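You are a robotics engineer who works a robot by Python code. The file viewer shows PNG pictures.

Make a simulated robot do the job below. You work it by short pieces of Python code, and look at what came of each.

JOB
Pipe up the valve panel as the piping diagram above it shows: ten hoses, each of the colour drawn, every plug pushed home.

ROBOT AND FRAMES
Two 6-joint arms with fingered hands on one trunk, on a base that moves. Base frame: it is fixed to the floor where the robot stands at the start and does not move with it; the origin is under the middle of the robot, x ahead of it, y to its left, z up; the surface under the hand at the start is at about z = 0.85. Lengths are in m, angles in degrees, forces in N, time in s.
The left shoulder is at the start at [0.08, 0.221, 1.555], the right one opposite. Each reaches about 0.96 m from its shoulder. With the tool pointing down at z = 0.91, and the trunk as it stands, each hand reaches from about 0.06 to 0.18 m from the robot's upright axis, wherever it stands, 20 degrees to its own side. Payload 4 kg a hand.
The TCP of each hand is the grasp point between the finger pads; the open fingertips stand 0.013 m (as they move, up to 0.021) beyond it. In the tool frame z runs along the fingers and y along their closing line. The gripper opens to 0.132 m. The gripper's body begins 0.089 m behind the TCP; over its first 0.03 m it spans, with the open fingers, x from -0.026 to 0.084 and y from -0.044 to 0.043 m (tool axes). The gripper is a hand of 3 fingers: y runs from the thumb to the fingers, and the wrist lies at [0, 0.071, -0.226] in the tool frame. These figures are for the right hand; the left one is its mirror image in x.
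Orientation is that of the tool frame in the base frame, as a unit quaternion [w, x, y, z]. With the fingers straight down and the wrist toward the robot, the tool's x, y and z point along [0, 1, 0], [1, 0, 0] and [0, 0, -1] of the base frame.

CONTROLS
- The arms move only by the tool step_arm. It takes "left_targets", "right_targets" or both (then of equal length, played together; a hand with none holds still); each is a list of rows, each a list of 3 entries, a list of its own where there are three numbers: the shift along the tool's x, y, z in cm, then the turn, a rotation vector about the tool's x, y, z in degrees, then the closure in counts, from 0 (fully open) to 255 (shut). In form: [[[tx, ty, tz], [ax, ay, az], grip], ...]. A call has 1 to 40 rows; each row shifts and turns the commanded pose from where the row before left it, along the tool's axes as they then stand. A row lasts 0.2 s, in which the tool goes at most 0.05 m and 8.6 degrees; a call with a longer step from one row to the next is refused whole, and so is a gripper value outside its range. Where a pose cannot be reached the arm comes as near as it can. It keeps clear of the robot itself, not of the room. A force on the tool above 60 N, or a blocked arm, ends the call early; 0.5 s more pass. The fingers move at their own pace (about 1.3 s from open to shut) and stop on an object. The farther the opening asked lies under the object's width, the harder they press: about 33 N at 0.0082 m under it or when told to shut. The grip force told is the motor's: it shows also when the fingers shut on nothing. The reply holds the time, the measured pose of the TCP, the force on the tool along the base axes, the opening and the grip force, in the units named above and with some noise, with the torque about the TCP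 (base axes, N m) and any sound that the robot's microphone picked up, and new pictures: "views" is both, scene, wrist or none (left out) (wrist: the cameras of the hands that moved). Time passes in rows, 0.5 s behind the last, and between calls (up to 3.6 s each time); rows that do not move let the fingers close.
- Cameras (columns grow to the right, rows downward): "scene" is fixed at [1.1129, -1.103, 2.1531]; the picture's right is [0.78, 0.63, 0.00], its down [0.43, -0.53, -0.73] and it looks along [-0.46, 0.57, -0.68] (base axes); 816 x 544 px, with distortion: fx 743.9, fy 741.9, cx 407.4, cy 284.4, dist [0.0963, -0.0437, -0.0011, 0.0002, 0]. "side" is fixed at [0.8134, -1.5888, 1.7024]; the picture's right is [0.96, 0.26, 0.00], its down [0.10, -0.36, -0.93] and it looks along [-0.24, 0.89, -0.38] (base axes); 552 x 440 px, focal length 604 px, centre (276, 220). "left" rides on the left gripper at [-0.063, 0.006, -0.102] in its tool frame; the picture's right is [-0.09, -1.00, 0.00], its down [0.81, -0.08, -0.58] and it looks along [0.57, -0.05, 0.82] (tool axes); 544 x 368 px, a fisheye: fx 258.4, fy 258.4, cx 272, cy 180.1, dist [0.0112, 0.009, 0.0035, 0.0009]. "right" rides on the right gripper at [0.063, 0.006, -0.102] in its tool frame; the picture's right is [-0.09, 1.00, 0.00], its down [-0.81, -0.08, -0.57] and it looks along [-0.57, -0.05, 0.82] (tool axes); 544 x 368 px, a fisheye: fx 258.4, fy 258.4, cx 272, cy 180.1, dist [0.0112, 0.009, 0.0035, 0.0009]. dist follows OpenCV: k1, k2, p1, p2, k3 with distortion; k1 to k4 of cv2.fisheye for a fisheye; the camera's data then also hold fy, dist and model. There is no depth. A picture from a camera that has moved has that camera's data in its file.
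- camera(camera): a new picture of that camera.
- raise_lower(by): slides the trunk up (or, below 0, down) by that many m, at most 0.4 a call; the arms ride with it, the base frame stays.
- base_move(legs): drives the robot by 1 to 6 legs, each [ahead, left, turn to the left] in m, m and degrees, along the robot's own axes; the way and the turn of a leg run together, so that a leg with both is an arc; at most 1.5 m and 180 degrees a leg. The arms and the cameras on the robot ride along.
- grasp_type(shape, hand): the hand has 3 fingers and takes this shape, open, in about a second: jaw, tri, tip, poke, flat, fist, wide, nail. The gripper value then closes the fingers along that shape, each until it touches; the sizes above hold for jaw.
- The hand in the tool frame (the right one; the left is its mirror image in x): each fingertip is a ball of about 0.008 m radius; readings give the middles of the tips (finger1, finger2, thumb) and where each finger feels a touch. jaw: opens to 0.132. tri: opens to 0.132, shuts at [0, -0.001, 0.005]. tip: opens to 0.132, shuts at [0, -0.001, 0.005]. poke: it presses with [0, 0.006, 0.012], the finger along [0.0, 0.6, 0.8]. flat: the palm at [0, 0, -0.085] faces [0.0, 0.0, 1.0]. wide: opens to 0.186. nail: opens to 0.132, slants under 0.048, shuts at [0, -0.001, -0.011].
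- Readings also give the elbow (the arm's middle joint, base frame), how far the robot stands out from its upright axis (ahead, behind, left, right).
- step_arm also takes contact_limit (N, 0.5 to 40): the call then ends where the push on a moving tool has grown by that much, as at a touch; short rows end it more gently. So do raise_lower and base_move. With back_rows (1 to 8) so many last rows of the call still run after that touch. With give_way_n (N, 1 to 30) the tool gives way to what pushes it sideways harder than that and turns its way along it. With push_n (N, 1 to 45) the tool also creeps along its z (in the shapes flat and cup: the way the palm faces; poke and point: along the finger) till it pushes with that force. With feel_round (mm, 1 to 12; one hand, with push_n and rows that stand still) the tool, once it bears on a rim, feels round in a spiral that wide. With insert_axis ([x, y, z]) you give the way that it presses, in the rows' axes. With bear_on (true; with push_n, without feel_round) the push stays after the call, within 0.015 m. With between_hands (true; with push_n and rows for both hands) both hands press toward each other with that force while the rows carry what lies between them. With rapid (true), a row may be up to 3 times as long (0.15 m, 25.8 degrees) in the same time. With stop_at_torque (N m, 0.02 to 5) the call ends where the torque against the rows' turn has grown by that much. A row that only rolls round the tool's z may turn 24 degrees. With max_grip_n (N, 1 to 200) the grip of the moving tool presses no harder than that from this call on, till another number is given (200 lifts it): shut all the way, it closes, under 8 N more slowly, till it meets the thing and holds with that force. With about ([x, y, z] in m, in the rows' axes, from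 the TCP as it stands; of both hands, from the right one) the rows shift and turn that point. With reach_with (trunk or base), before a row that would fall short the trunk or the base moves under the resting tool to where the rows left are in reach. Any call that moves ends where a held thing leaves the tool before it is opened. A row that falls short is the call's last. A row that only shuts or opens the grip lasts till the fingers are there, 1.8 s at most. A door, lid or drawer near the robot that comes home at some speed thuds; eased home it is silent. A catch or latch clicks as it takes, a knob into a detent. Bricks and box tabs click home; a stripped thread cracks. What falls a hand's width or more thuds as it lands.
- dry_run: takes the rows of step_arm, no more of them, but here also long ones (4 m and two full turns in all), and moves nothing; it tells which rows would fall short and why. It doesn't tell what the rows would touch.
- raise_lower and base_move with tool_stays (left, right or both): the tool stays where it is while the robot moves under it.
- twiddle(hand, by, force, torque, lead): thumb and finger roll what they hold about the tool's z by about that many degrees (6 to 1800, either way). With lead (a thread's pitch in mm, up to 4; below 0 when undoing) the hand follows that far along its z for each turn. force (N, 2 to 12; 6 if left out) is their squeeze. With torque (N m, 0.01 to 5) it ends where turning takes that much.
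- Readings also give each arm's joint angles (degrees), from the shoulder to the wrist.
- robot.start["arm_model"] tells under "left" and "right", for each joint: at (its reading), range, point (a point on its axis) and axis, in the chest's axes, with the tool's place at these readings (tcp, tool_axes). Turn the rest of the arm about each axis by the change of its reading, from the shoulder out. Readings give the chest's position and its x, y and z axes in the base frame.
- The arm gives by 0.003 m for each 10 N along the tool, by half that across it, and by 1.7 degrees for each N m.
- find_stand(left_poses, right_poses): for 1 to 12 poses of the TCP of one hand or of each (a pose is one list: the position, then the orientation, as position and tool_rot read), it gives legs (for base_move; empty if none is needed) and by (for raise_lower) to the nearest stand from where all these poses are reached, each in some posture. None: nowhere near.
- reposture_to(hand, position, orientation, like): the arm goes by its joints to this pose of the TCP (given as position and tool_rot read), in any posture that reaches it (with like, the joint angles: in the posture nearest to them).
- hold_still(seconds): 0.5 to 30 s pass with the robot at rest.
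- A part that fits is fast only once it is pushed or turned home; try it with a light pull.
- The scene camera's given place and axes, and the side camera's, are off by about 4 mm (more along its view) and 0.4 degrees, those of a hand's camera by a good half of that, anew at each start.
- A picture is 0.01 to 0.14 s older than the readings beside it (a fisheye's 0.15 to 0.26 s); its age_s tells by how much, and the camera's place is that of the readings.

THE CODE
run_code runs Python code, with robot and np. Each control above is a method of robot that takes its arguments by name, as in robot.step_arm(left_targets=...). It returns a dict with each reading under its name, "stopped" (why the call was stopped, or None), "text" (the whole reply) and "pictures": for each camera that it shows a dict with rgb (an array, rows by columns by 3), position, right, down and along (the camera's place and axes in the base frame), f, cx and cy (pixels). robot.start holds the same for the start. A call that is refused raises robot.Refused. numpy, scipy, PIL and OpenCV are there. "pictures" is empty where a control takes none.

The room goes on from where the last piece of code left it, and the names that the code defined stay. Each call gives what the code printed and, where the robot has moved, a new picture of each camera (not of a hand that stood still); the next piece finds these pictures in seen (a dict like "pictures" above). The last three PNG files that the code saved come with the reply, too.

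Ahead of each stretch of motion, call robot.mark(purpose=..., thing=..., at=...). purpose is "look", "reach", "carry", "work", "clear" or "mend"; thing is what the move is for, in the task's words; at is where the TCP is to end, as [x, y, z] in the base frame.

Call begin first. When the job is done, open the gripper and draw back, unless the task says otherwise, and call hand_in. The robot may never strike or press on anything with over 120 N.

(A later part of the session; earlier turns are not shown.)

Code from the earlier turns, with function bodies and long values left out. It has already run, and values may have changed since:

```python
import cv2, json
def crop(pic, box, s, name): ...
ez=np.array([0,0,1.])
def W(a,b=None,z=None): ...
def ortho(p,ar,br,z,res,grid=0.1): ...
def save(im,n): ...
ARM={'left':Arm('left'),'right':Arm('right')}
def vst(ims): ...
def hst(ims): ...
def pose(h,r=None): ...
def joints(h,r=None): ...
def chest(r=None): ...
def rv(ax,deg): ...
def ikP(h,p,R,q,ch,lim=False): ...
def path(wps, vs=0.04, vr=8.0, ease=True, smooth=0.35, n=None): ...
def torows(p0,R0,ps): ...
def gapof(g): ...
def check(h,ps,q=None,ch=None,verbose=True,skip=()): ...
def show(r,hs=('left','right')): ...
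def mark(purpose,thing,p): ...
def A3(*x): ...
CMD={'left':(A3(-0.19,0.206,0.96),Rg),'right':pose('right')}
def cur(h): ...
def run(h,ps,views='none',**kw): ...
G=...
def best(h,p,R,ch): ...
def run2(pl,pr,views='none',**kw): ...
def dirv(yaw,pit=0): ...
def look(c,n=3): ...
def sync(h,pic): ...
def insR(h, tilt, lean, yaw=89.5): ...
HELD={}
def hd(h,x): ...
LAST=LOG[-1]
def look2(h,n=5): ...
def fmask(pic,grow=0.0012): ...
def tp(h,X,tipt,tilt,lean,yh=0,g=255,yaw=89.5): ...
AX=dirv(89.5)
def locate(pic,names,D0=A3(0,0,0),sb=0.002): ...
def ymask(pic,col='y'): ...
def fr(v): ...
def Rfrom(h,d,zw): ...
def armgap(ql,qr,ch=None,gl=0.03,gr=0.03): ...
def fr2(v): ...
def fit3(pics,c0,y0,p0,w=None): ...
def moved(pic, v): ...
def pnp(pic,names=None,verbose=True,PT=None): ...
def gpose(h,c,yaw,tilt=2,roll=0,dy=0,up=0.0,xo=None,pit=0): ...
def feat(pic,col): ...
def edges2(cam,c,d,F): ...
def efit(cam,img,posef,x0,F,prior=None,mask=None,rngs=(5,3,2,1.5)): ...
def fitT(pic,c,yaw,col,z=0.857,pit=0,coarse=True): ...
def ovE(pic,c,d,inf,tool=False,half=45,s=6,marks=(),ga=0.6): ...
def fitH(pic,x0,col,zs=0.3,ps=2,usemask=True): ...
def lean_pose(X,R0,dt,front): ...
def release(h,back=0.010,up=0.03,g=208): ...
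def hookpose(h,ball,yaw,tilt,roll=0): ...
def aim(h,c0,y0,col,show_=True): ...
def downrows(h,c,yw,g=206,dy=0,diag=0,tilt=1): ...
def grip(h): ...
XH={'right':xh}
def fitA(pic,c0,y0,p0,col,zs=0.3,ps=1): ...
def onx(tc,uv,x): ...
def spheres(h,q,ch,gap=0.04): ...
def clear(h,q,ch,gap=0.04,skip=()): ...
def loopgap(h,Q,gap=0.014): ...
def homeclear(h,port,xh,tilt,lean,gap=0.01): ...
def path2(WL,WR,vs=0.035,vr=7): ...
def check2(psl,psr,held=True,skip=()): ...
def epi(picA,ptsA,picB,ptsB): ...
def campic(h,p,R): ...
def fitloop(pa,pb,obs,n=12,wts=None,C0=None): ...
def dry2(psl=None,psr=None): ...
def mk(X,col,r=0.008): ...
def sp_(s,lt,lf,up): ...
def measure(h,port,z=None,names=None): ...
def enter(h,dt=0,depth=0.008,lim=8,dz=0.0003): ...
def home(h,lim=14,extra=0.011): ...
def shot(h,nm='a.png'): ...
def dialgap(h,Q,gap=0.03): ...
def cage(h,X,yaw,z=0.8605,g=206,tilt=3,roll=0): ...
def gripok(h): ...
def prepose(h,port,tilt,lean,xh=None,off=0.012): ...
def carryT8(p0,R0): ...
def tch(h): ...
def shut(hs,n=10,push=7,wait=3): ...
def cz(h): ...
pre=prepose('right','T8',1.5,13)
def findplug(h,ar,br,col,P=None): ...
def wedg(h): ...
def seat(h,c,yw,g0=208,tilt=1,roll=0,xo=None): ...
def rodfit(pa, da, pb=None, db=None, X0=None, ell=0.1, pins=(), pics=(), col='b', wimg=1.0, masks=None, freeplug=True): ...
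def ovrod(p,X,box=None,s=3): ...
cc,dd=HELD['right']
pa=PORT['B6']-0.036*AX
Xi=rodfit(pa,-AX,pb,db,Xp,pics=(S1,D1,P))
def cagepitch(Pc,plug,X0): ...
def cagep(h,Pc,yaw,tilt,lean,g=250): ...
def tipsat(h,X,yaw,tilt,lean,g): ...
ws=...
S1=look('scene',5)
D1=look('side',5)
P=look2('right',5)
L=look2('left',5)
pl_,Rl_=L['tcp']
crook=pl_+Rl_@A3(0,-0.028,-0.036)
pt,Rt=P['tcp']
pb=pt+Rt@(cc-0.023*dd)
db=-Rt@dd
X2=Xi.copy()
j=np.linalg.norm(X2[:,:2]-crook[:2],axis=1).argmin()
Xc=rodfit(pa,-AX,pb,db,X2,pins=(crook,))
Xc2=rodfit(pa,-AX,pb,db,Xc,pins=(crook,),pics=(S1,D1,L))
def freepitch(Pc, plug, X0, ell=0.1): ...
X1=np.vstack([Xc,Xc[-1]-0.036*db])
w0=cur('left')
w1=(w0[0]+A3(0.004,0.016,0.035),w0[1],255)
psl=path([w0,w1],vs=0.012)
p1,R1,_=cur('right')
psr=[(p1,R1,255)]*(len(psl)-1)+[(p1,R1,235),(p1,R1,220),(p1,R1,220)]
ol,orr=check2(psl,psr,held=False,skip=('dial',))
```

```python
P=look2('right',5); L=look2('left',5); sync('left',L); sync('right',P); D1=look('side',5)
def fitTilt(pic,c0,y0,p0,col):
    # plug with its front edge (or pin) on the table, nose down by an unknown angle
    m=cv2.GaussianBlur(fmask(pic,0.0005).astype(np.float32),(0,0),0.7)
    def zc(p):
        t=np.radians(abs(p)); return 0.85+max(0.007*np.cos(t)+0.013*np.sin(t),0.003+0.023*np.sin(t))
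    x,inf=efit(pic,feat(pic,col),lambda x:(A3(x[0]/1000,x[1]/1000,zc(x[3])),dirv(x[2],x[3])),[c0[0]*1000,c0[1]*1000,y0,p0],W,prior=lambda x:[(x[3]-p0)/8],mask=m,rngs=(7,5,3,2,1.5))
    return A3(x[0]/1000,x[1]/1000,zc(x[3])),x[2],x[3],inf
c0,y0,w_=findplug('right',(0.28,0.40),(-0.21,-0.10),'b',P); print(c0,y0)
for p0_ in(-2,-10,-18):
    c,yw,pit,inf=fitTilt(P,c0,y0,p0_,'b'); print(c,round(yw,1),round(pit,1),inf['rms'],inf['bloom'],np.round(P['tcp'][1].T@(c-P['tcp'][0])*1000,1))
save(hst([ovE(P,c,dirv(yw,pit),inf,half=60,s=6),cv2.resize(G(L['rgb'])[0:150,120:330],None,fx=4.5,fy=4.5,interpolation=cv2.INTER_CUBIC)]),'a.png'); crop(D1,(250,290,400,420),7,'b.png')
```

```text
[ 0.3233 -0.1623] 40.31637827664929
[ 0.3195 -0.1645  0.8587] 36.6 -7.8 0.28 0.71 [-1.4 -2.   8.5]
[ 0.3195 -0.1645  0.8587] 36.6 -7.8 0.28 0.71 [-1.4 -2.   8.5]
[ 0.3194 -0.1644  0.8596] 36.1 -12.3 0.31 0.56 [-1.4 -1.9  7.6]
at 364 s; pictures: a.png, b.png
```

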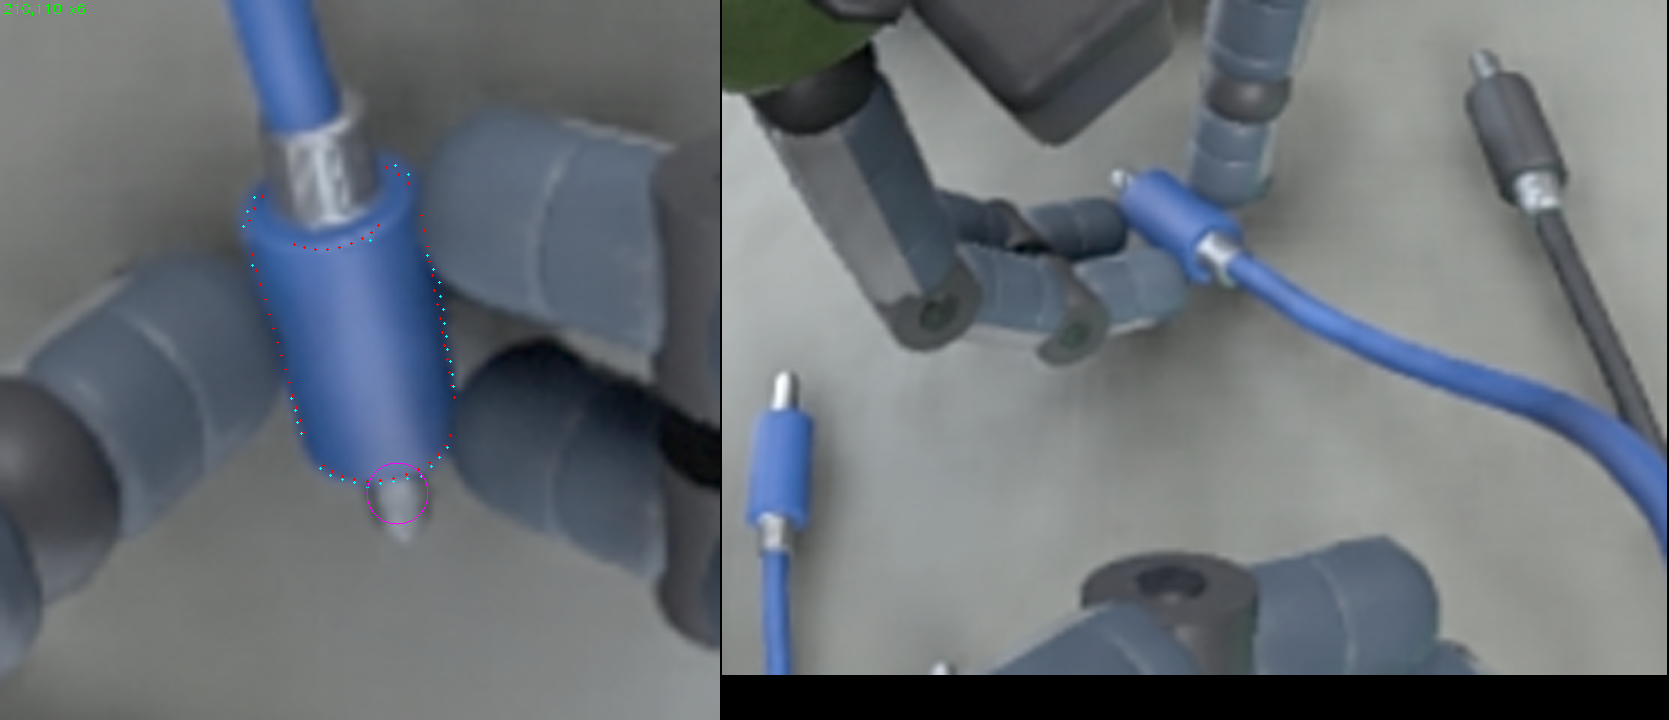

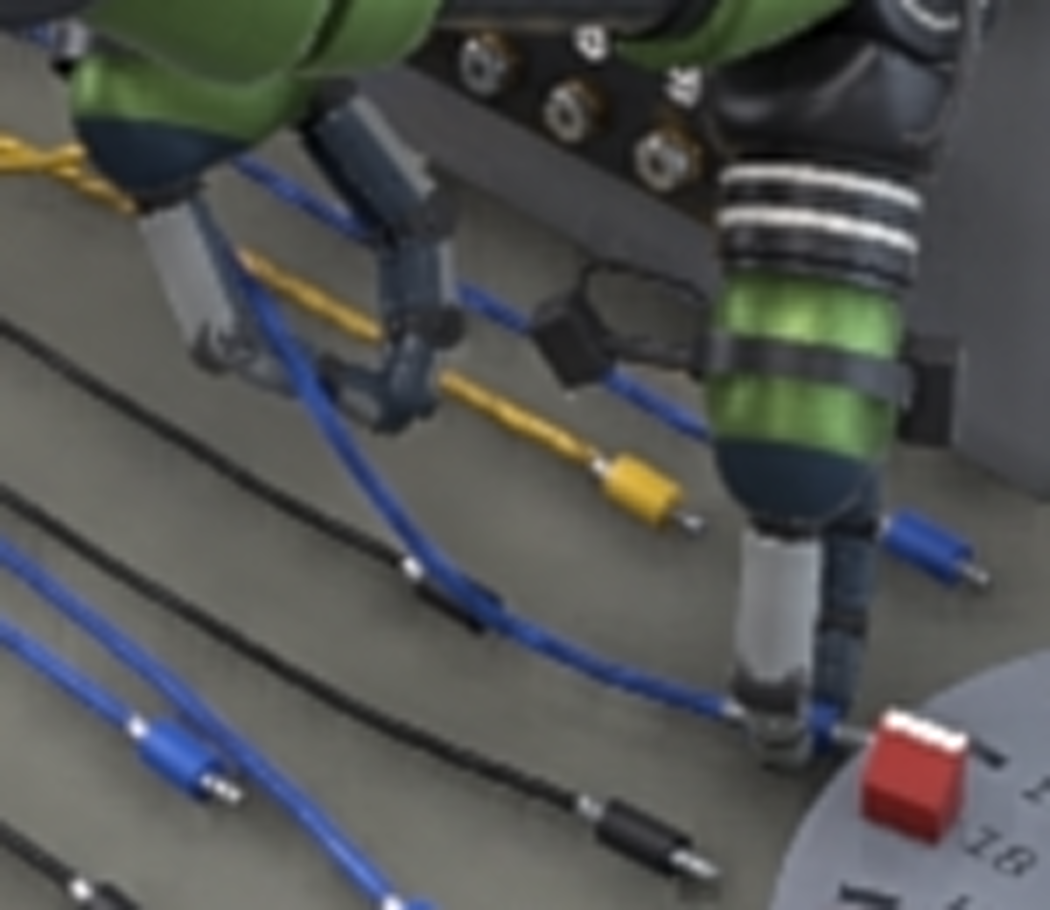

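```python
p1,R1,_=cur('right'); R2=rv(ez,2)@R1; p2=p1+A3(0,0,-0.002)+R1@A3(0,-0.001,0)
mark('mend','blue hose: grip the tipped plug deeper',p2)
run('right',[(p2,R2,226)]); r=shut(['right'],n=15,push=4,wait=2); tch('right'); print(pose('right')[0],r['right_contact_force'])
p0,R0=CMD['right']; mark('carry','blue hose, plug to BAR 3 V',pre[0])
r=run('right',[(p0+A3(0,0,0.004),R0,255),(p0+A3(0,0,0.010),R0,255),(p0+A3(0,0,0.014),R0,255)]); tch('right'); print(cz('right'),wedg('right'))
```

```text
right gap 15.0 gf 15.4 tips [[11.7, 4.0], [11.8, 3.8], [-13.5, 1.6]] d [[-0.7, -6.7, 2.9], [0.1, -5.6, 2.0], [0.3, 5.8, 3.8]]  
[ 0.3168 -0.1634  0.8654] [-0.9, 0.2, 4.3]
right gap 14.7 gf 15.3 tips [[11.7, 4.0], [11.7, 5.3], [-13.5, 1.6]] d [[-1.6, -5.1, 1.9], [-1.0, -5.8, 0.6], [-0.2, 5.8, 2.9]]  
5.2 19.86726803683129
at 368 s; pictures: scene, right, side
```

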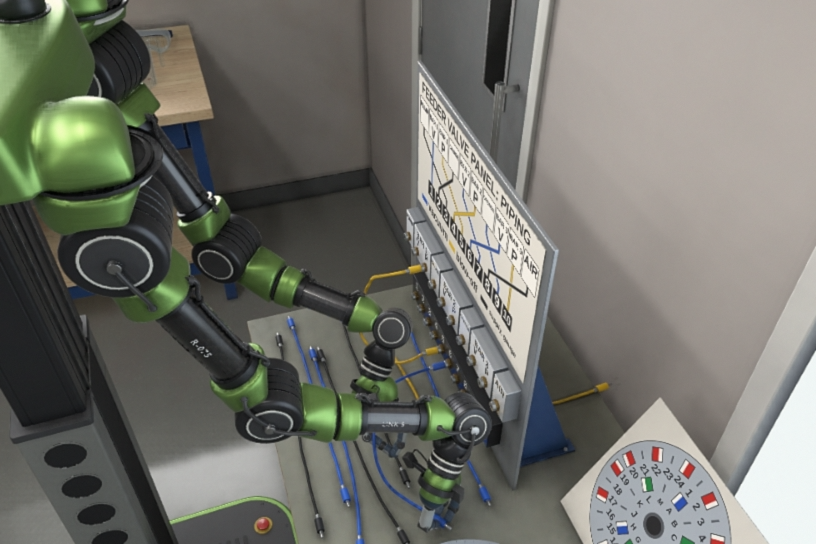

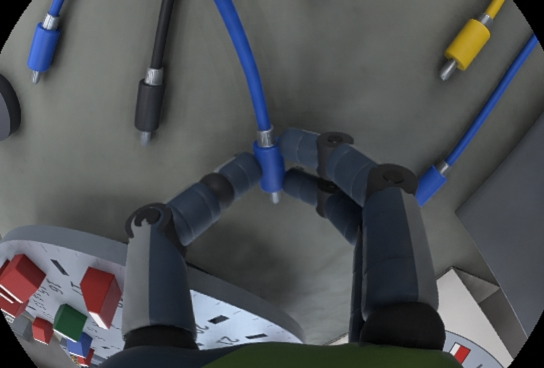

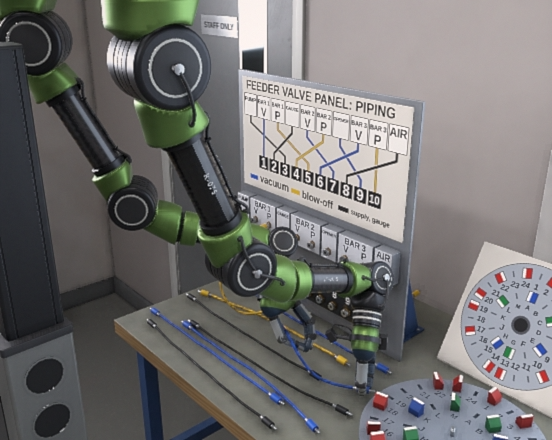

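```python
P=look2('right',7); L=look2('left',5); sync('right',P); sync('left',L)
for z_ in(3.5,5,6.5):
  for p_ in(5,12):
    xh,inf=fitH(P,[-1,-1.5,z_,0,p_],'b',ps=3); print(np.round(xh,1),inf['bloom'],inf['rms'])
xh,inf=fitH(P,[-1,-1.5,5,0,9],'b',ps=3); XH['right']=xh; HELD['right']=hd('right',xh)
pt,Rt=P['tcp']; cc,dd=HELD['right']
save(hst([ovE(P,*hd('right',xh),None,True,half=55,s=7,ga=0.6),ovE(L,pt+Rt@cc,Rt@dd,None,half=35,s=11)]),'a.png')
```

```text
[ 1.6 -2.   3.5 -0.5  0.4] -0.66 0.28
[ 1.6 -2.   3.5 -0.5  0.5] -0.65 0.29
[ 0.7 -2.1  5.  -0.5  0.1] -0.42 0.27
[ 0.7 -2.1  5.  -0.5  0.1] -0.42 0.27
[-0.2 -2.2  6.5 -0.6 -0.2] -0.18 0.26
[-0.2 -2.2  6.5 -0.6 -0.1] -0.18 0.26
at 375 s; pictures: a.png
```

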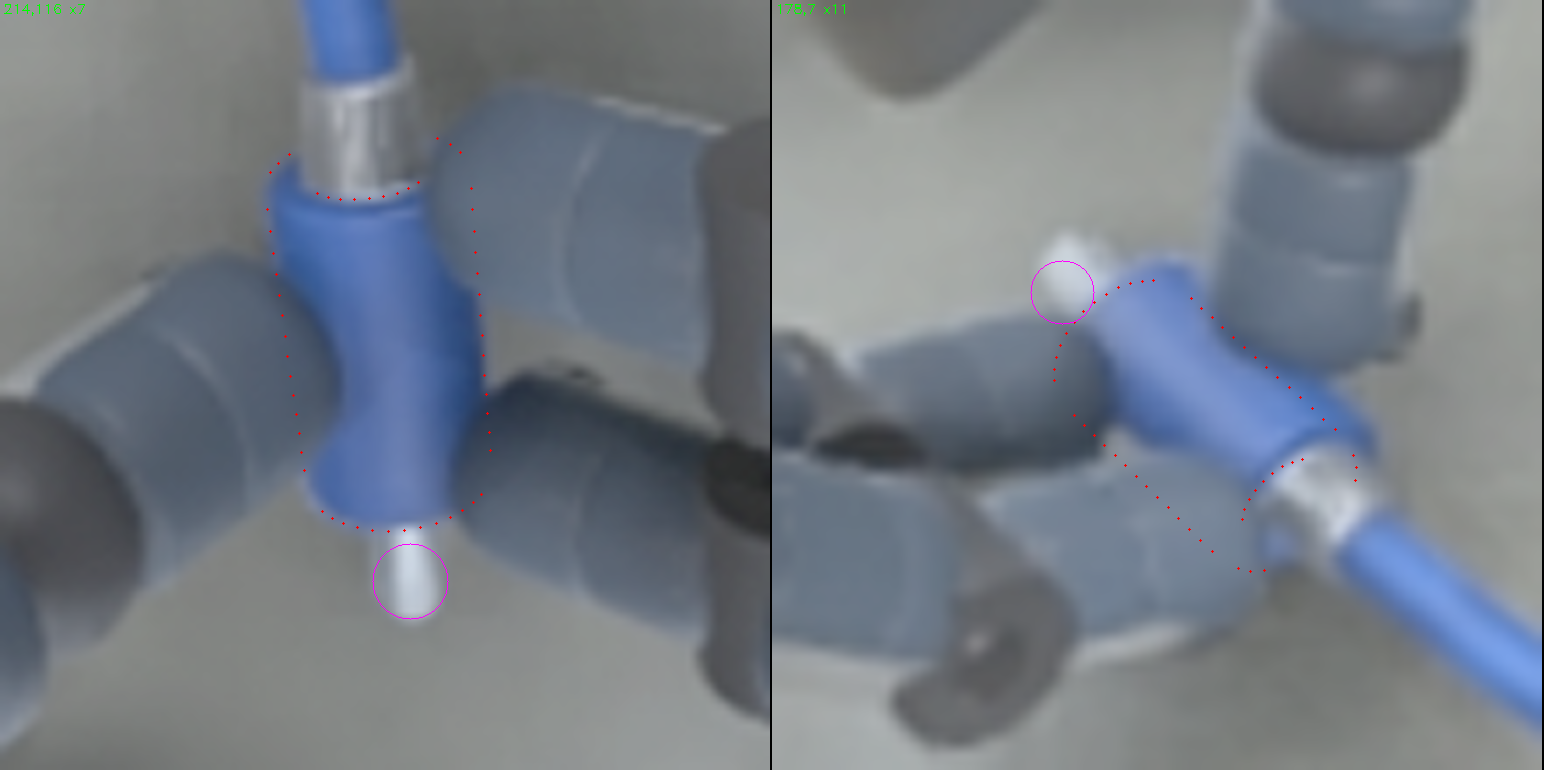

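```python
cR=A3(0.316,-0.164,0.882)
res_=[]
for rollR in(0,10):
  p_,R_=gpose('right',cR,33,0,rollR); qr=best('right',p_,R_,chest()); print('R',rollR,int(ARM['right'].margin(qr)),dialgap('right',[qr],0.03),clear('right',qr,chest(),0.03,skip=('dial',)))
  for s_ in(0.045,0.055):
    for yw_ in(190,205,220):
      for tl in(-45,-55,-65):
        for ln in(-20,0,20):
            w=tipsat('left',cR-s_*dirv(31)+A3(0,0,-0.011),yw_,tl,ln,255); q_,e_=ikP('left',w[0],w[1],joints('left'),chest())
            if e_>1e-3: continue
            res_.append((armgap(q_,qr,gl=0.01,gr=0.03),rollR,s_,yw_,tl,ln,int(ARM['left'].margin(q_)),clear('left',q_,chest(),0.01)))
res_.sort(key=lambda x:-x[0][0])
for x_ in [x for x in res_ if x[2]==0.045][:14]+[x for x in res_ if x[5]==0][:10]: print(x_)
```

```text
R 0 8 (0.034, 'finger', 0) (0.015, 'wrist', 'T10')
R 10 13 (0.028, 'finger', 0) (0.0528, 'wrist', 'T10')
((np.float64(0.012), 'cam', 'cam'), 0, 0.045, 220, -55, 20, 24, (0.0438, 'hand', 'table'))
((np.float64(0.008), 'cam', 'cam'), 0, 0.045, 220, -45, 20, 30, (0.057, 'hand', 'table'))
((np.float64(0.002), 'cam', 'cam'), 0, 0.045, 205, -45, 20, 25, (0.057, 'hand', 'table'))
((np.float64(-0.004), 'cam', 'cam'), 10, 0.045, 220, -55, 20, 24, (0.0438, 'hand', 'table'))
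((np.float64(-0.01), 'cam', 'cam'), 10, 0.045, 220, -45, 20, 30, (0.057, 'hand', 'table'))
((np.float64(-0.016), 'cam', 'cam'), 10, 0.045, 205, -45, 20, 25, (0.057, 'hand', 'table'))
((np.float64(-0.018), 'cam', 'cam'), 10, 0.045, 220, -45, 0, 13, (0.0673, 'hand', 'table'))
((np.float64(-0.029), 'cam', 'cam'), 0, 0.045, 220, -45, 0, 13, (0.0673, 'hand', 'table'))
((np.float64(-0.014), 'cam', 'cam'), 10, 0.055, 220, -45, 0, 25, (0.0672, 'hand', 'table'))
((np.float64(-0.018), 'cam', 'cam'), 10, 0.045, 220, -45, 0, 13, (0.0673, 'hand', 'table'))
((np.float64(-0.022), 'cam', 'cam'), 0, 0.055, 220, -45, 0, 25, (0.0672, 'hand', 'table'))
((np.float64(-0.029), 'cam', 'cam'), 0, 0.045, 220, -45, 0, 13, (0.0673, 'hand', 'table'))
at 375 s; pictures: none, as the robot has not moved
```

```python
ch0=chest(); print(ch0[0])
for db_,dz_ in((0,0),(-0.08,0),(0,-0.12)):
  ch_=(ch0[0]+A3(0,db_,dz_),ch0[1]); print('stand',db_,dz_)
  for a_ in(0.0,0.1,0.2):
    row=[]
    for yw_ in(-35,-55,-75):
        m_=[]
        for ro_ in(0,15,30):
            p_,R_=gpose('right',A3(a_,-0.452,0.853),yw_,0,ro_,xo=0.0055,pit=-6); q_=best('right',p_,R_,ch_); m_.append(None if q_ is None else int(ARM['right'].margin(q_)))
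        row.append((yw_,m_))
    print('  a',a_,row)
print(ARM['right'].__dict__.keys()); print([ (j['range']) for j in robot.start['arm_model']['right']['joints']] if 'joints' in robot.start['arm_model']['right'] else robot.start['arm_model']['right'].keys())
```

```text
[-0.0043 -0.6343  1.5845]
stand 0 0
  a 0.0 [(-35, [36, 44, 29]), (-55, [42, 43, 30]), (-75, [39, 38, 22])]
  a 0.1 [(-35, [24, 33, 33]), (-55, [34, 32, 36]), (-75, [30, 32, 32])]
  a 0.2 [(-35, [9, 28, 23]), (-55, [14, 27, 25]), (-75, [21, 26, 28])]
stand -0.08 0
  a 0.0 [(-35, [28, 39, 46]), (-55, [41, 48, 46]), (-75, [47, 50, 38])]
  a 0.1 [(-35, [17, 33, 40]), (-55, [28, 41, 42]), (-75, [41, 41, 45])]
  a 0.2 [(-35, [6, 23, 33]), (-55, [13, 31, 34]), (-75, [23, 37, 37])]
stand 0 -0.12
  a 0.0 [(-35, [22, 28, 29]), (-55, [27, 27, 30]), (-75, [26, 28, 22])]
  a 0.1 [(-35, [9, 21, 22]), (-55, [22, 21, 23]), (-75, [21, 21, 25])]
  a 0.2 [(-35, [-8, 12, 14]), (-55, [-1, 18, 17]), (-75, [6, 18, 19])]
dict_keys(['h', 'q0', 'rng', 'p', 'ax', 't', 'R', 'K', 'K2'])
dict_keys(['at', 'range', 'point', 'axis', 'slides', 'tcp', 'tool_axes'])
at 375 s; pictures: none, as the robot has not moved
```

```python
w0=cur('left'); p1,R1,_=cur('right')
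wa=(w0[0]+A3(-0.02,-0.006,-0.035),insR('left',-28,4,165),200); wb=(w0[0]+A3(-0.045,-0.012,-0.035),insR('left',-20,2,160),95)
wc=(A3(0.07,-0.25,0.975),insR('left',-5,22,155),150); wd=(A3(-0.10,-0.275,0.965),insR('left',4,26,165),195)
psl=path([w0,wa,wb],vs=0.012,vr=5,ease=False)+[wb]+path([wb,wc,wd],vs=0.035)
pd=A3(p1[0],p1[1],0.8685)
psr=path([cur('right'),(pd,R1,255)],vs=0.004,ease=False); psr+=[psr[-1]]*(9-len(psr))+[(pd,R1,215),(pd,R1,198)]
ol,orr=check2(psl,psr,held=False,skip=('dial',)); print(np.round(ol['m']))
if dry2(psl,psr) and ol['margin']>1.5:
    mark('clear','blue hose: left hand lets the tube go',wd[0]); r=run2(psl,psr); tch('right')
```

```text
left n 18 ikerr 0.0000 margin 3.1@11 [ -41.    2.   94.    9. -112.   17.] maxstep 15 clear 0.042 wrist-T7@4 end [ -29.  -15.  109.    0. -108.   15.]
right n 11 ikerr 0.0000 margin 11.9@0 [   8.   15.   58.  -27. -103.  -41.] maxstep 2 clear 0.014 wrist-T10@1 end [   8.   16.   57.  -27. -102.  -40.]
arms ((np.float64(0.039), 'finger', 'cam'), 0) loops (0.085, 'tip', 'h3', 17, array([-0.162, -0.185,  0.935])) (0.271, 'wrist', 'h3', 10, array([-0.028, -0.076,  0.933]))
left row max 3.1 cm 7.0 deg; right row max 0.4 cm 0.0 deg; 
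[22. 20. 20. 19. 17. 15. 15. 11.  7.  5.  3.  3.  3.  4.  4.  5.  6.  7.]
dry: every row is in reach
right gap 28.9 gf 0.0 tips [[22.4, 4.8], [22.8, 5.7], [-24.4, 3.5]] d [None, None, None]
at 379 s; pictures: scene, right, left, side
```

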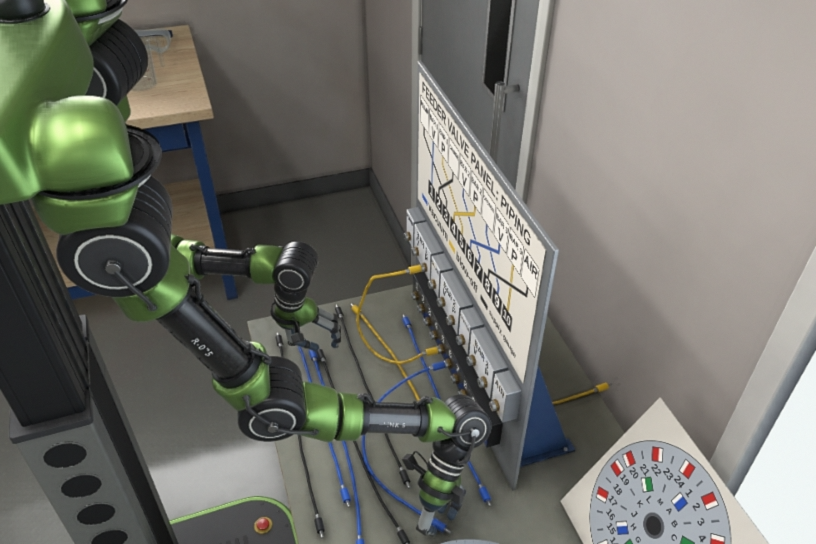

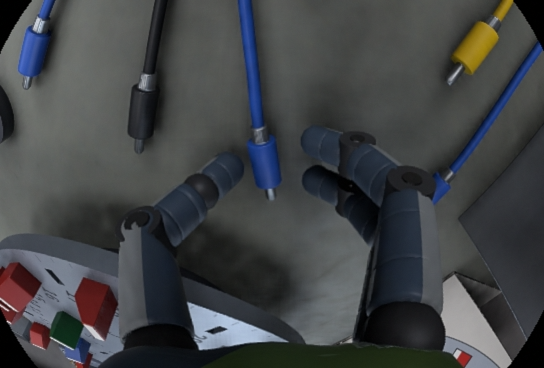

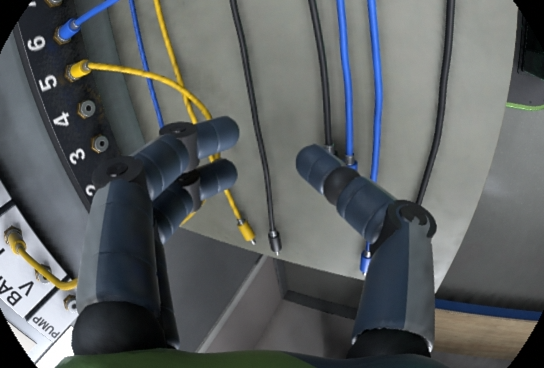

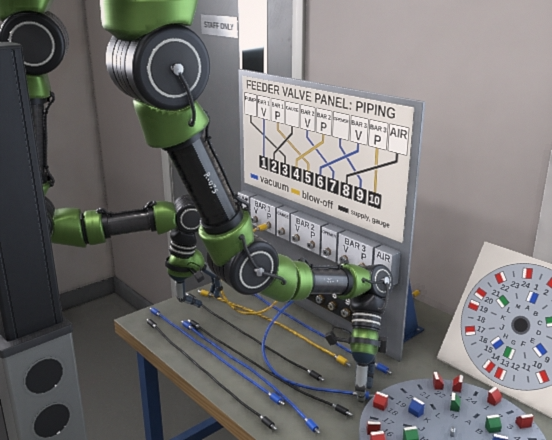

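```python
c0,y0,w_=findplug('right',(0.28,0.40),(-0.21,-0.10),'b'); c,yw,im=aim('right',c0,y0,'b'); save(im,'a.png')
S1=look('scene',5); D1=look('side',5); L=look2('left',5); sync('left',L)
save(vst([G(ortho(p_,(-0.36,0.42),(-0.48,-0.2),0.85,0.0006,0.05),0.8) for p_ in(S1,D1,L)]),'b.png')
```

```text
right plug [ 0.32   -0.1666  0.857 ] 36.9 bloom 0.39 rms 0.3 tool [-2.1 -4.5 11.1]
at 379 s; pictures: a.png, b.png
```

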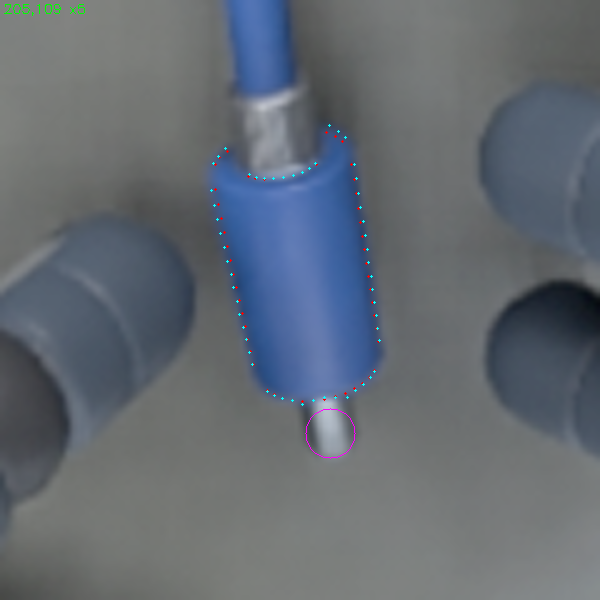

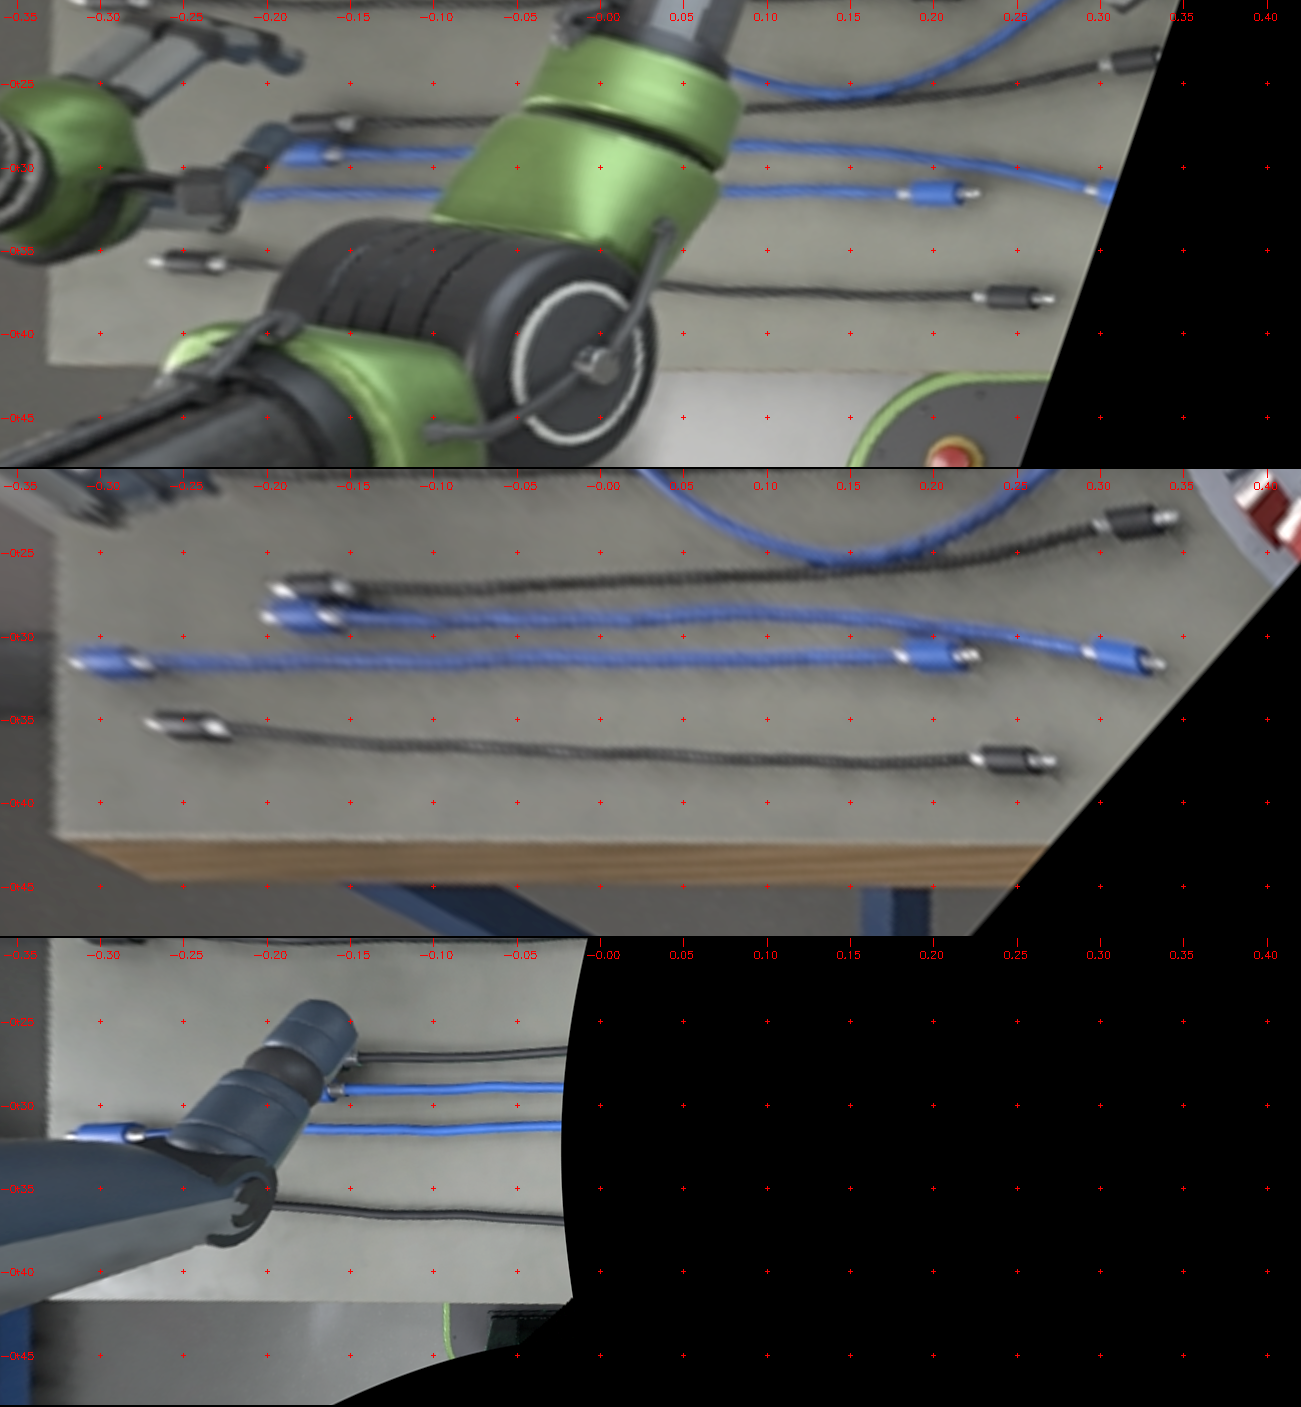

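```python
for a_ in(0.17,0.19,0.21,0.23):
    plug=A3(a_,-0.45,0.857)
    X0=np.array([pa,(0.02,-0.17,0.9),(0.05,-0.27,0.86),(0.11,-0.37,0.855),plug+0.013*dirv(-45)])
    X=rodfit(pa,-AX,None,None,X0,pins=(plug,)); d=X[-1]-X[-3]; print(a_,'plug',(X[-1]-0.013*d/0.036).round(3),'yaw %.0f'%np.degrees(np.arctan2(d[1],d[0])),X[[8,12,16,19]].round(3).tolist())
```

```text
0.17 plug [ 0.191 -0.482  0.857] yaw -57 [[0.043, -0.22, 0.869], [0.075, -0.292, 0.854], [0.114, -0.361, 0.853], [0.146, -0.412, 0.855]]
0.19 plug [ 0.207 -0.473  0.857] yaw -53 [[0.045, -0.22, 0.869], [0.08, -0.29, 0.854], [0.122, -0.357, 0.853], [0.157, -0.406, 0.854]]
0.21 plug [ 0.221 -0.463  0.858] yaw -49 [[0.047, -0.219, 0.869], [0.084, -0.288, 0.854], [0.13, -0.353, 0.853], [0.167, -0.4, 0.854]]
0.23 plug [ 0.234 -0.454  0.857] yaw -46 [[0.048, -0.219, 0.869], [0.087, -0.286, 0.853], [0.136, -0.35, 0.853], [0.176, -0.394, 0.853]]
at 379 s; pictures: none, as the robot has not moved
```

```python
def tablegap(h,w,gap=None):
    q_=best(h,w[0],w[1],chest()); S,N=spheres(h,q_,chest(),max(gapof(w[2]),0.012) if gap is None else gap); lo=A3(-0.328,-0.423,0.81); hi=A3(1.2,0.28,0.85)
    d=np.linalg.norm(np.maximum(0,np.maximum(lo-S[:,:3],S[:,:3]-hi)),axis=1)-S[:,3]; return round(float(d.min()),4),N[d.argmin()]
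def hq(h,c,yaw,pit=0,lean=0,g=255,xo=0.001,z=0.0075):
    # hand pose with the plug's middle at c; pit>0: tip up (hand leaning back)
    R=insR(h,pit,0,yaw); R=rv(dirv(yaw,pit),lean if h=='right' else -lean)@R; sx=1 if h=='left' else -1
    return (np.array(c,float)-R@A3(sx*xo,-0.001,z),R,g)
eg=hq('right',A3(0.222,-0.46,0.848),-47,-10,14)
print(tablegap('right',eg),tablegap('right',(eg[0],eg[1],200)),tablegap('right',hq('right',A3(0.222,-0.46,0.845),-47,-12,14,204,0.0055,0.004)))
psd=seat('right',c,yw-1,g0=204,xo=0.001)
def toedge(w0):
    return path([w0,(w0[0]+A3(0,-0.002,0.012),w0[1],255),hq('right',A3(0.318,-0.245,0.905),12,12,9),hq('right',A3(0.288,-0.35,0.905),-18,12,12),hq('right',A3(0.236,-0.445,0.878),-42,2,14),eg],vs=0.025,vr=7)
ps_=toedge((psd[-1][0],psd[-1][1],255)); o_=check('right',psd+ps_,skip=('dial',)); print(np.round(o_['m']),dialgap('right',o_['Q'],0.014))
if dry2(None,psd+ps_) and o_['margin']>1.5:
    mark('mend','blue hose: take the plug to the table edge for a deep grip',eg[0]); run('right',psd); r=shut(['right'],n=8,push=5,wait=2); tch('right')
    if gripok('right') or all(t is not None for t in LAST.get('right_touch') or [None]):
        r=run('right',toedge(cur('right'))); tch('right'); show(r,('right',))
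```

```text
(0.0124, 'tip') (0.0084, 'tip') (0.0033, 'tip')
right n 21 ikerr 0.0000 margin 1.5@11 [   8.  -14.   98.  -12. -114.    0.] maxstep 9 clear 0.018 wrist-T10@1 end [ 31. -38. 103.  16. -88.  10.]
[13. 13. 14. 14. 12. 10.  7.  6.  5.  3.  2.  1.  2.  3.  6.  9. 13. 18. 23. 26. 27.] (0.027, 'finger', 3)
dry: right hand would fall short: row 19, 20, 21 (row 19: the arm would meet the robot's body; short by 0.012 m and 4.0 degrees; no clear posture reaches the last pose from here; it does with the base 0.1 m ahead and 0.0 to the left; it does with the tool turned by [14.0, 2.0, 4.0] degrees about the base axes; with reach_with the robot looks for a place from which the rows are in reach)
right fingertips at the last pose, as now bent (base frame): [[0.489, -0.685, 0.859], [0.493, -0.708, 0.855], [0.446, -0.703, 0.847]]
at 379 s; pictures: scene, side
```

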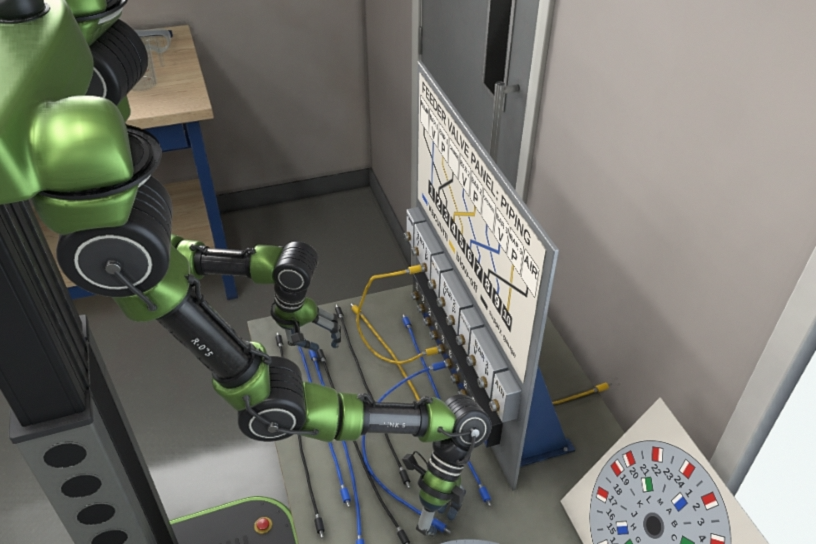

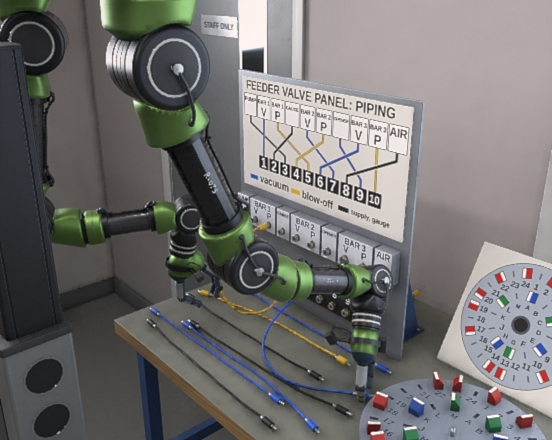

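```python
def reachable(h,w,shift=(0,0,0),via=None):
    ws=[(x[0]+A3(*shift),x[1],x[2]) for x in (via or [])+[w]]
    t=robot.dry_run(**{h+'_targets':torows(*CMD[h],ws)})['text']; return 'ok' if 'every row is in reach' in t else ('body' if 'body' in t else 'far')
via=[hq('right',A3(0.29,-0.33,0.90),-12,8,14)]
for sh in(0,0.04,0.08):
    out=[]
    for pit,ln in((-10,14),(-10,5),(-5,8),(0,5),(-15,10)):
        w=hq('right',A3(0.222,-0.46,0.848),-47,pit,ln); q_=best('right',w[0]+A3(0,sh,0),w[1],chest())
        out.append((pit,ln,reachable('right',w,(0,sh,0),via),int(ARM['right'].margin(q_)),np.round(q_[:3]).tolist()))
    print(sh,out)
for db_ in(0,-0.04,-0.08):
    ch_=(ch0[0]+A3(0,db_,0),ch0[1]); out=[]
    for h,port,ln in(('right','T8',13),('right','T6',15),('right','T10',15),('right','T4',15),('left','T5',15),('left','T7',15),('left','T1',15),('left','B4',3),('right','B7',7),('right','B10',20),('left','B1',20)):
        w=prepose(h,port,3,ln,xh=A3(5.5*(1 if h=='left' else -1),0,4,0,0),off=-0.013); q_=best(h,w[0],w[1],ch_); out.append((port,None if q_ is None else int(ARM[h].margin(q_))))
    for h,X_,yw_ in(('right',(0.2,-0.196),0),('right',(0.325,-0.237),5),('right',(0.204,-0.316),0),('right',(0.25,-0.378),0),('left',(-0.28,-0.16),200),('left',(-0.165,-0.275),180)):
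        p_,R_=gpose(h,A3(*X_,0.857),yw_,1,0,up=0.003); q_=best(h,p_,R_,ch_); out.append((X_,None if q_ is None else int(ARM[h].margin(q_))))
    print(db_,out)
```

```text
0 [(-10, 14, 'body', 27, [31.0, -38.0, 103.0]), (-10, 5, 'body', 14, [36.0, -33.0, 100.0]), (-5, 8, 'body', 19, [25.0, -34.0, 102.0]), (0, 5, 'body', 15, [19.0, -31.0, 100.0]), (-15, 10, 'body', 19, [45.0, -36.0, 101.0])]
0.04 [(-10, 14, 'body', 26, [22.0, -34.0, 101.0]), (-10, 5, 'body', 14, [28.0, -29.0, 98.0]), (-5, 8, 'body', 18, [19.0, -29.0, 99.0]), (0, 5, 'ok', 13, [15.0, -26.0, 97.0]), (-15, 10, 'body', 20, [33.0, -32.0, 100.0])]
0.08 [(-10, 14, 'ok', 25, [17.0, -29.0, 99.0]), (-10, 5, 'ok', 14, [22.0, -24.0, 95.0]), (-5, 8, 'ok', 17, [15.0, -24.0, 96.0]), (0, 5, 'ok', 12, [13.0, -21.0, 94.0]), (-15, 10, 'body', 20, [26.0, -27.0, 97.0])]
0 [('T8', 5), ('T6', 3), ('T10', 10), ('T4', 4), ('T5', 4), ('T7', 4), ('T1', 11), ('B4', 22), ('B7', 22), ('B10', 30), ('B1', 31), ((0.2, -0.196), 1), ((0.325, -0.237), 2), ((0.204, -0.316), -1), ((0.25, -0.378), 0), ((-0.28, -0.16), 6), ((-0.165, -0.275), 0)]
-0.04 [('T8', 8), ('T6', 7), ('T10', 13), ('T4', 9), ('T5', 8), ('T7', 10), ('T1', 14), ('B4', 29), ('B7', 28), ('B10', 34), ('B1', 35), ((0.2, -0.196), 5), ((0.325, -0.237), 4), ((0.204, -0.316), -1), ((0.25, -0.378), 0), ((-0.28, -0.16), 14), ((-0.165, -0.275), 0)]
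-0.08 [('T8', 12), ('T6', 12), ('T10', 17), ('T4', 16), ('T5', 13), ('T7', 18), ('T1', 18), ('B4', None), ('B7', None), ('B10', 39), ('B1', 35), ((0.2, -0.196), 12), ((0.325, -0.237), 8), ((0.204, -0.316), 0), ((0.25, -0.378), -1), ((-0.28, -0.16), None), ((-0.165, -0.275), 2)]
at 379 s; pictures: scene, side
```

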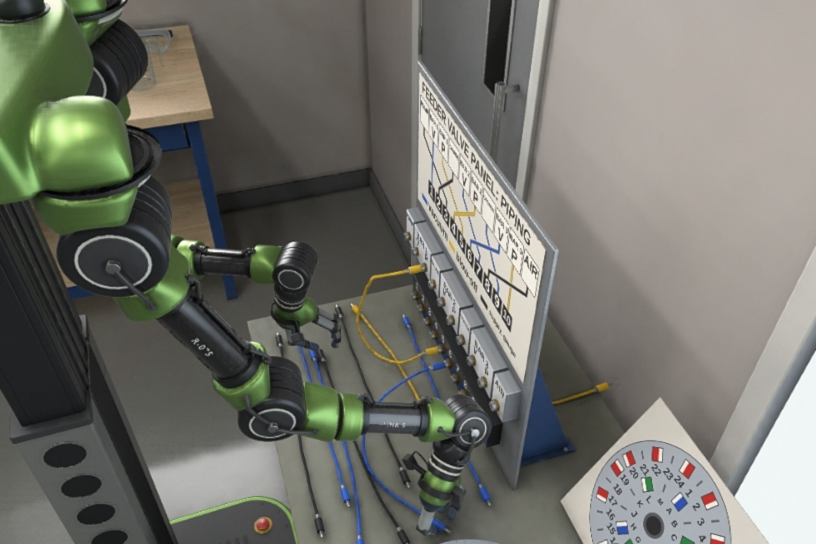

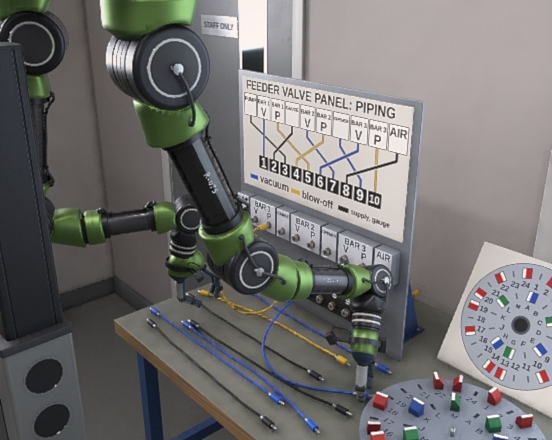

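```python
for a_ in(0.19,0.16,0.13,0.08,0.03):
    out=[]
    for yw_,pit,ln in((-47,-10,14),(-47,-12,6),(-35,-10,14),(-60,-15,10)):
        w=hq('right',A3(a_,-0.46,0.846),yw_,pit,ln); q_=best('right',w[0],w[1],chest())
        out.append((reachable('right',w,(0,0,0),[hq('right',A3(a_+0.05,-0.33,0.90),-12,8,16)]),int(ARM['right'].margin(q_)),np.round(q_[:2]).tolist()))
    print(a_,out)
for sh in((-0.06,0.02),(-0.08,0.03),(-0.05,0.05)):
    out=[]
    for yw_,pit,ln in((-47,-10,14),(-47,-12,6),(-47,-16,10)):
        w=hq('right',A3(0.222,-0.46,0.846),yw_,pit,ln); out.append(reachable('right',w,sh+(0,),via))
    print(sh,out)
```

```text
0.19 [('ok', 26, [11.0, -40.0]), ('body', 21, [25.0, -36.0]), ('ok', 27, [12.0, -39.0]), ('body', 25, [30.0, -40.0])]
0.16 [('ok', 26, [-11.0, -40.0]), ('ok', 28, [9.0, -37.0]), ('ok', 27, [-8.0, -39.0]), ('ok', 24, [4.0, -41.0])]
0.13 [('ok', 27, [-30.0, -38.0]), ('ok', 29, [-9.0, -37.0]), ('ok', 28, [-26.0, -38.0]), ('ok', 25, [-23.0, -41.0])]
0.08 [('ok', 32, [-51.0, -34.0]), ('ok', 31, [-34.0, -34.0]), ('ok', 32, [-47.0, -34.0]), ('ok', 29, [-51.0, -37.0])]
0.03 [('ok', 37, [-61.0, -28.0]), ('ok', 36, [-50.0, -30.0]), ('ok', 37, [-58.0, -28.0]), ('ok', 34, [-64.0, -31.0])]
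(-0.06, 0.02) ['ok', 'ok', 'ok']
(-0.08, 0.03) ['ok', 'ok', 'ok']
(-0.05, 0.05) ['ok', 'ok', 'ok']
at 379 s; pictures: scene, side
```

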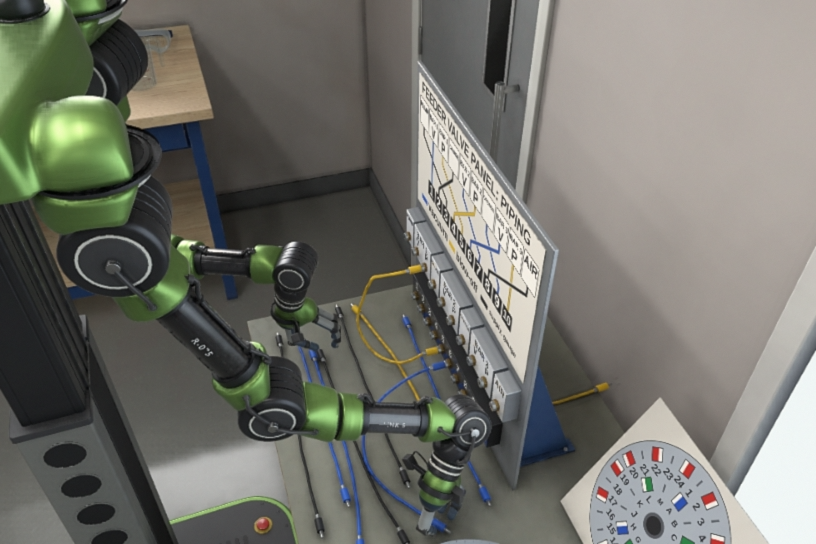

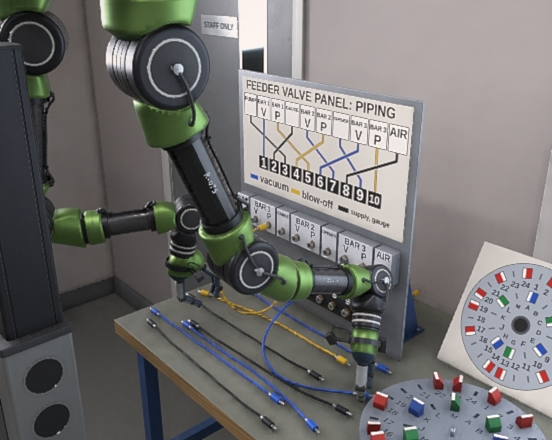

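```python
eg=hq('right',A3(0.195,-0.461,0.848),-39,-9,18)
print(tablegap('right',eg),tablegap('right',(eg[0],eg[1],200)))
for w in(hq('right',A3(0.21,-0.472,0.84),-42,-15,24),hq('right',A3(0.205,-0.468,0.842),-42,-13,20)): print(reachable('right',w,via=via))
def toedge(w0):
    return path([w0,(w0[0]+A3(0,-0.002,0.012),w0[1],255),hq('right',A3(0.313,-0.245,0.905),14,12,12),hq('right',A3(0.27,-0.35,0.905),-14,12,17),hq('right',A3(0.21,-0.445,0.878),-35,2,18),eg],vs=0.025,vr=7)
ps_=toedge((psd[-1][0],psd[-1][1],255)); o_=check('right',psd+ps_,skip=('dial',)); print(np.round(o_['m']),dialgap('right',o_['Q'],0.014),np.round(o_['Q'][:,0]))
if dry2(None,psd+ps_) and o_['margin']>1.5:
    mark('mend','blue hose: take the plug to the table edge for a deep grip',eg[0]); run('right',psd); r=shut(['right'],n=8,push=5,wait=2); tch('right')
    if all(t is not None for t in LAST.get('right_touch') or [None]):
        r=run('right',toedge(cur('right'))); tch('right'); show(r,('right',))
```

```text
(0.0139, 'tip') (0.0096, 'tip')
body
body
right n 22 ikerr 0.0000 margin 6.2@11 [   6.  -16.  100.  -14. -109.   -3.] maxstep 9 clear 0.018 wrist-T10@1 end [  7. -41. 104.  19. -78.  24.]
[13. 13. 14. 14. 12. 10.  8.  8.  8.  7.  6.  6.  6.  7.  9. 12. 15. 19. 24. 27. 26. 25.] (0.027, 'finger', 3) [ 8.  8.  8.  8.  8.  9.  9.  9.  9.  8.  7.  6.  4.  3.  2.  1. -1. -3. -5. -2.  4.  7.]
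dry: every row is in reach
right gap 12.7 gf 7.6 tips [[11.2, 4.3], [12.9, 4.5], [-12.6, 2.8]] d [[-1.7, -4.0, 3.5], [-0.1, -5.7, 2.7], [0.5, 6.6, 2.8]]  
right gap 12.8 gf 7.8 tips [[12.1, 3.8], [12.9, 4.5], [-12.6, 2.8]] d [[-1.4, -6.1, 2.3], [0.2, -5.0, 2.1], [1.4, 6.4, 3.6]]  
right p [ 0.1956 -0.4636  0.8535] F [ 1.3281 -0.2148 -1.5   ] M [0.003  0.0138 0.03  ] gap 0.0128 gf 7.8 q [  7.3 -41.4 104.   19.2 -77.8  24. ]
t 387.7 chest [-0.0059 -0.6391  1.5851] {'stopped': None, 'right_touch': [[0.0106, 0.006, 0.0061], [-0.0123, 0.0079, 0.0066], [0.0007, -0.0062, 0.0064]], "right joints allow a turn about the tool's z of": [0.0, -170.0]}
at 388 s; pictures: scene, right, side
```

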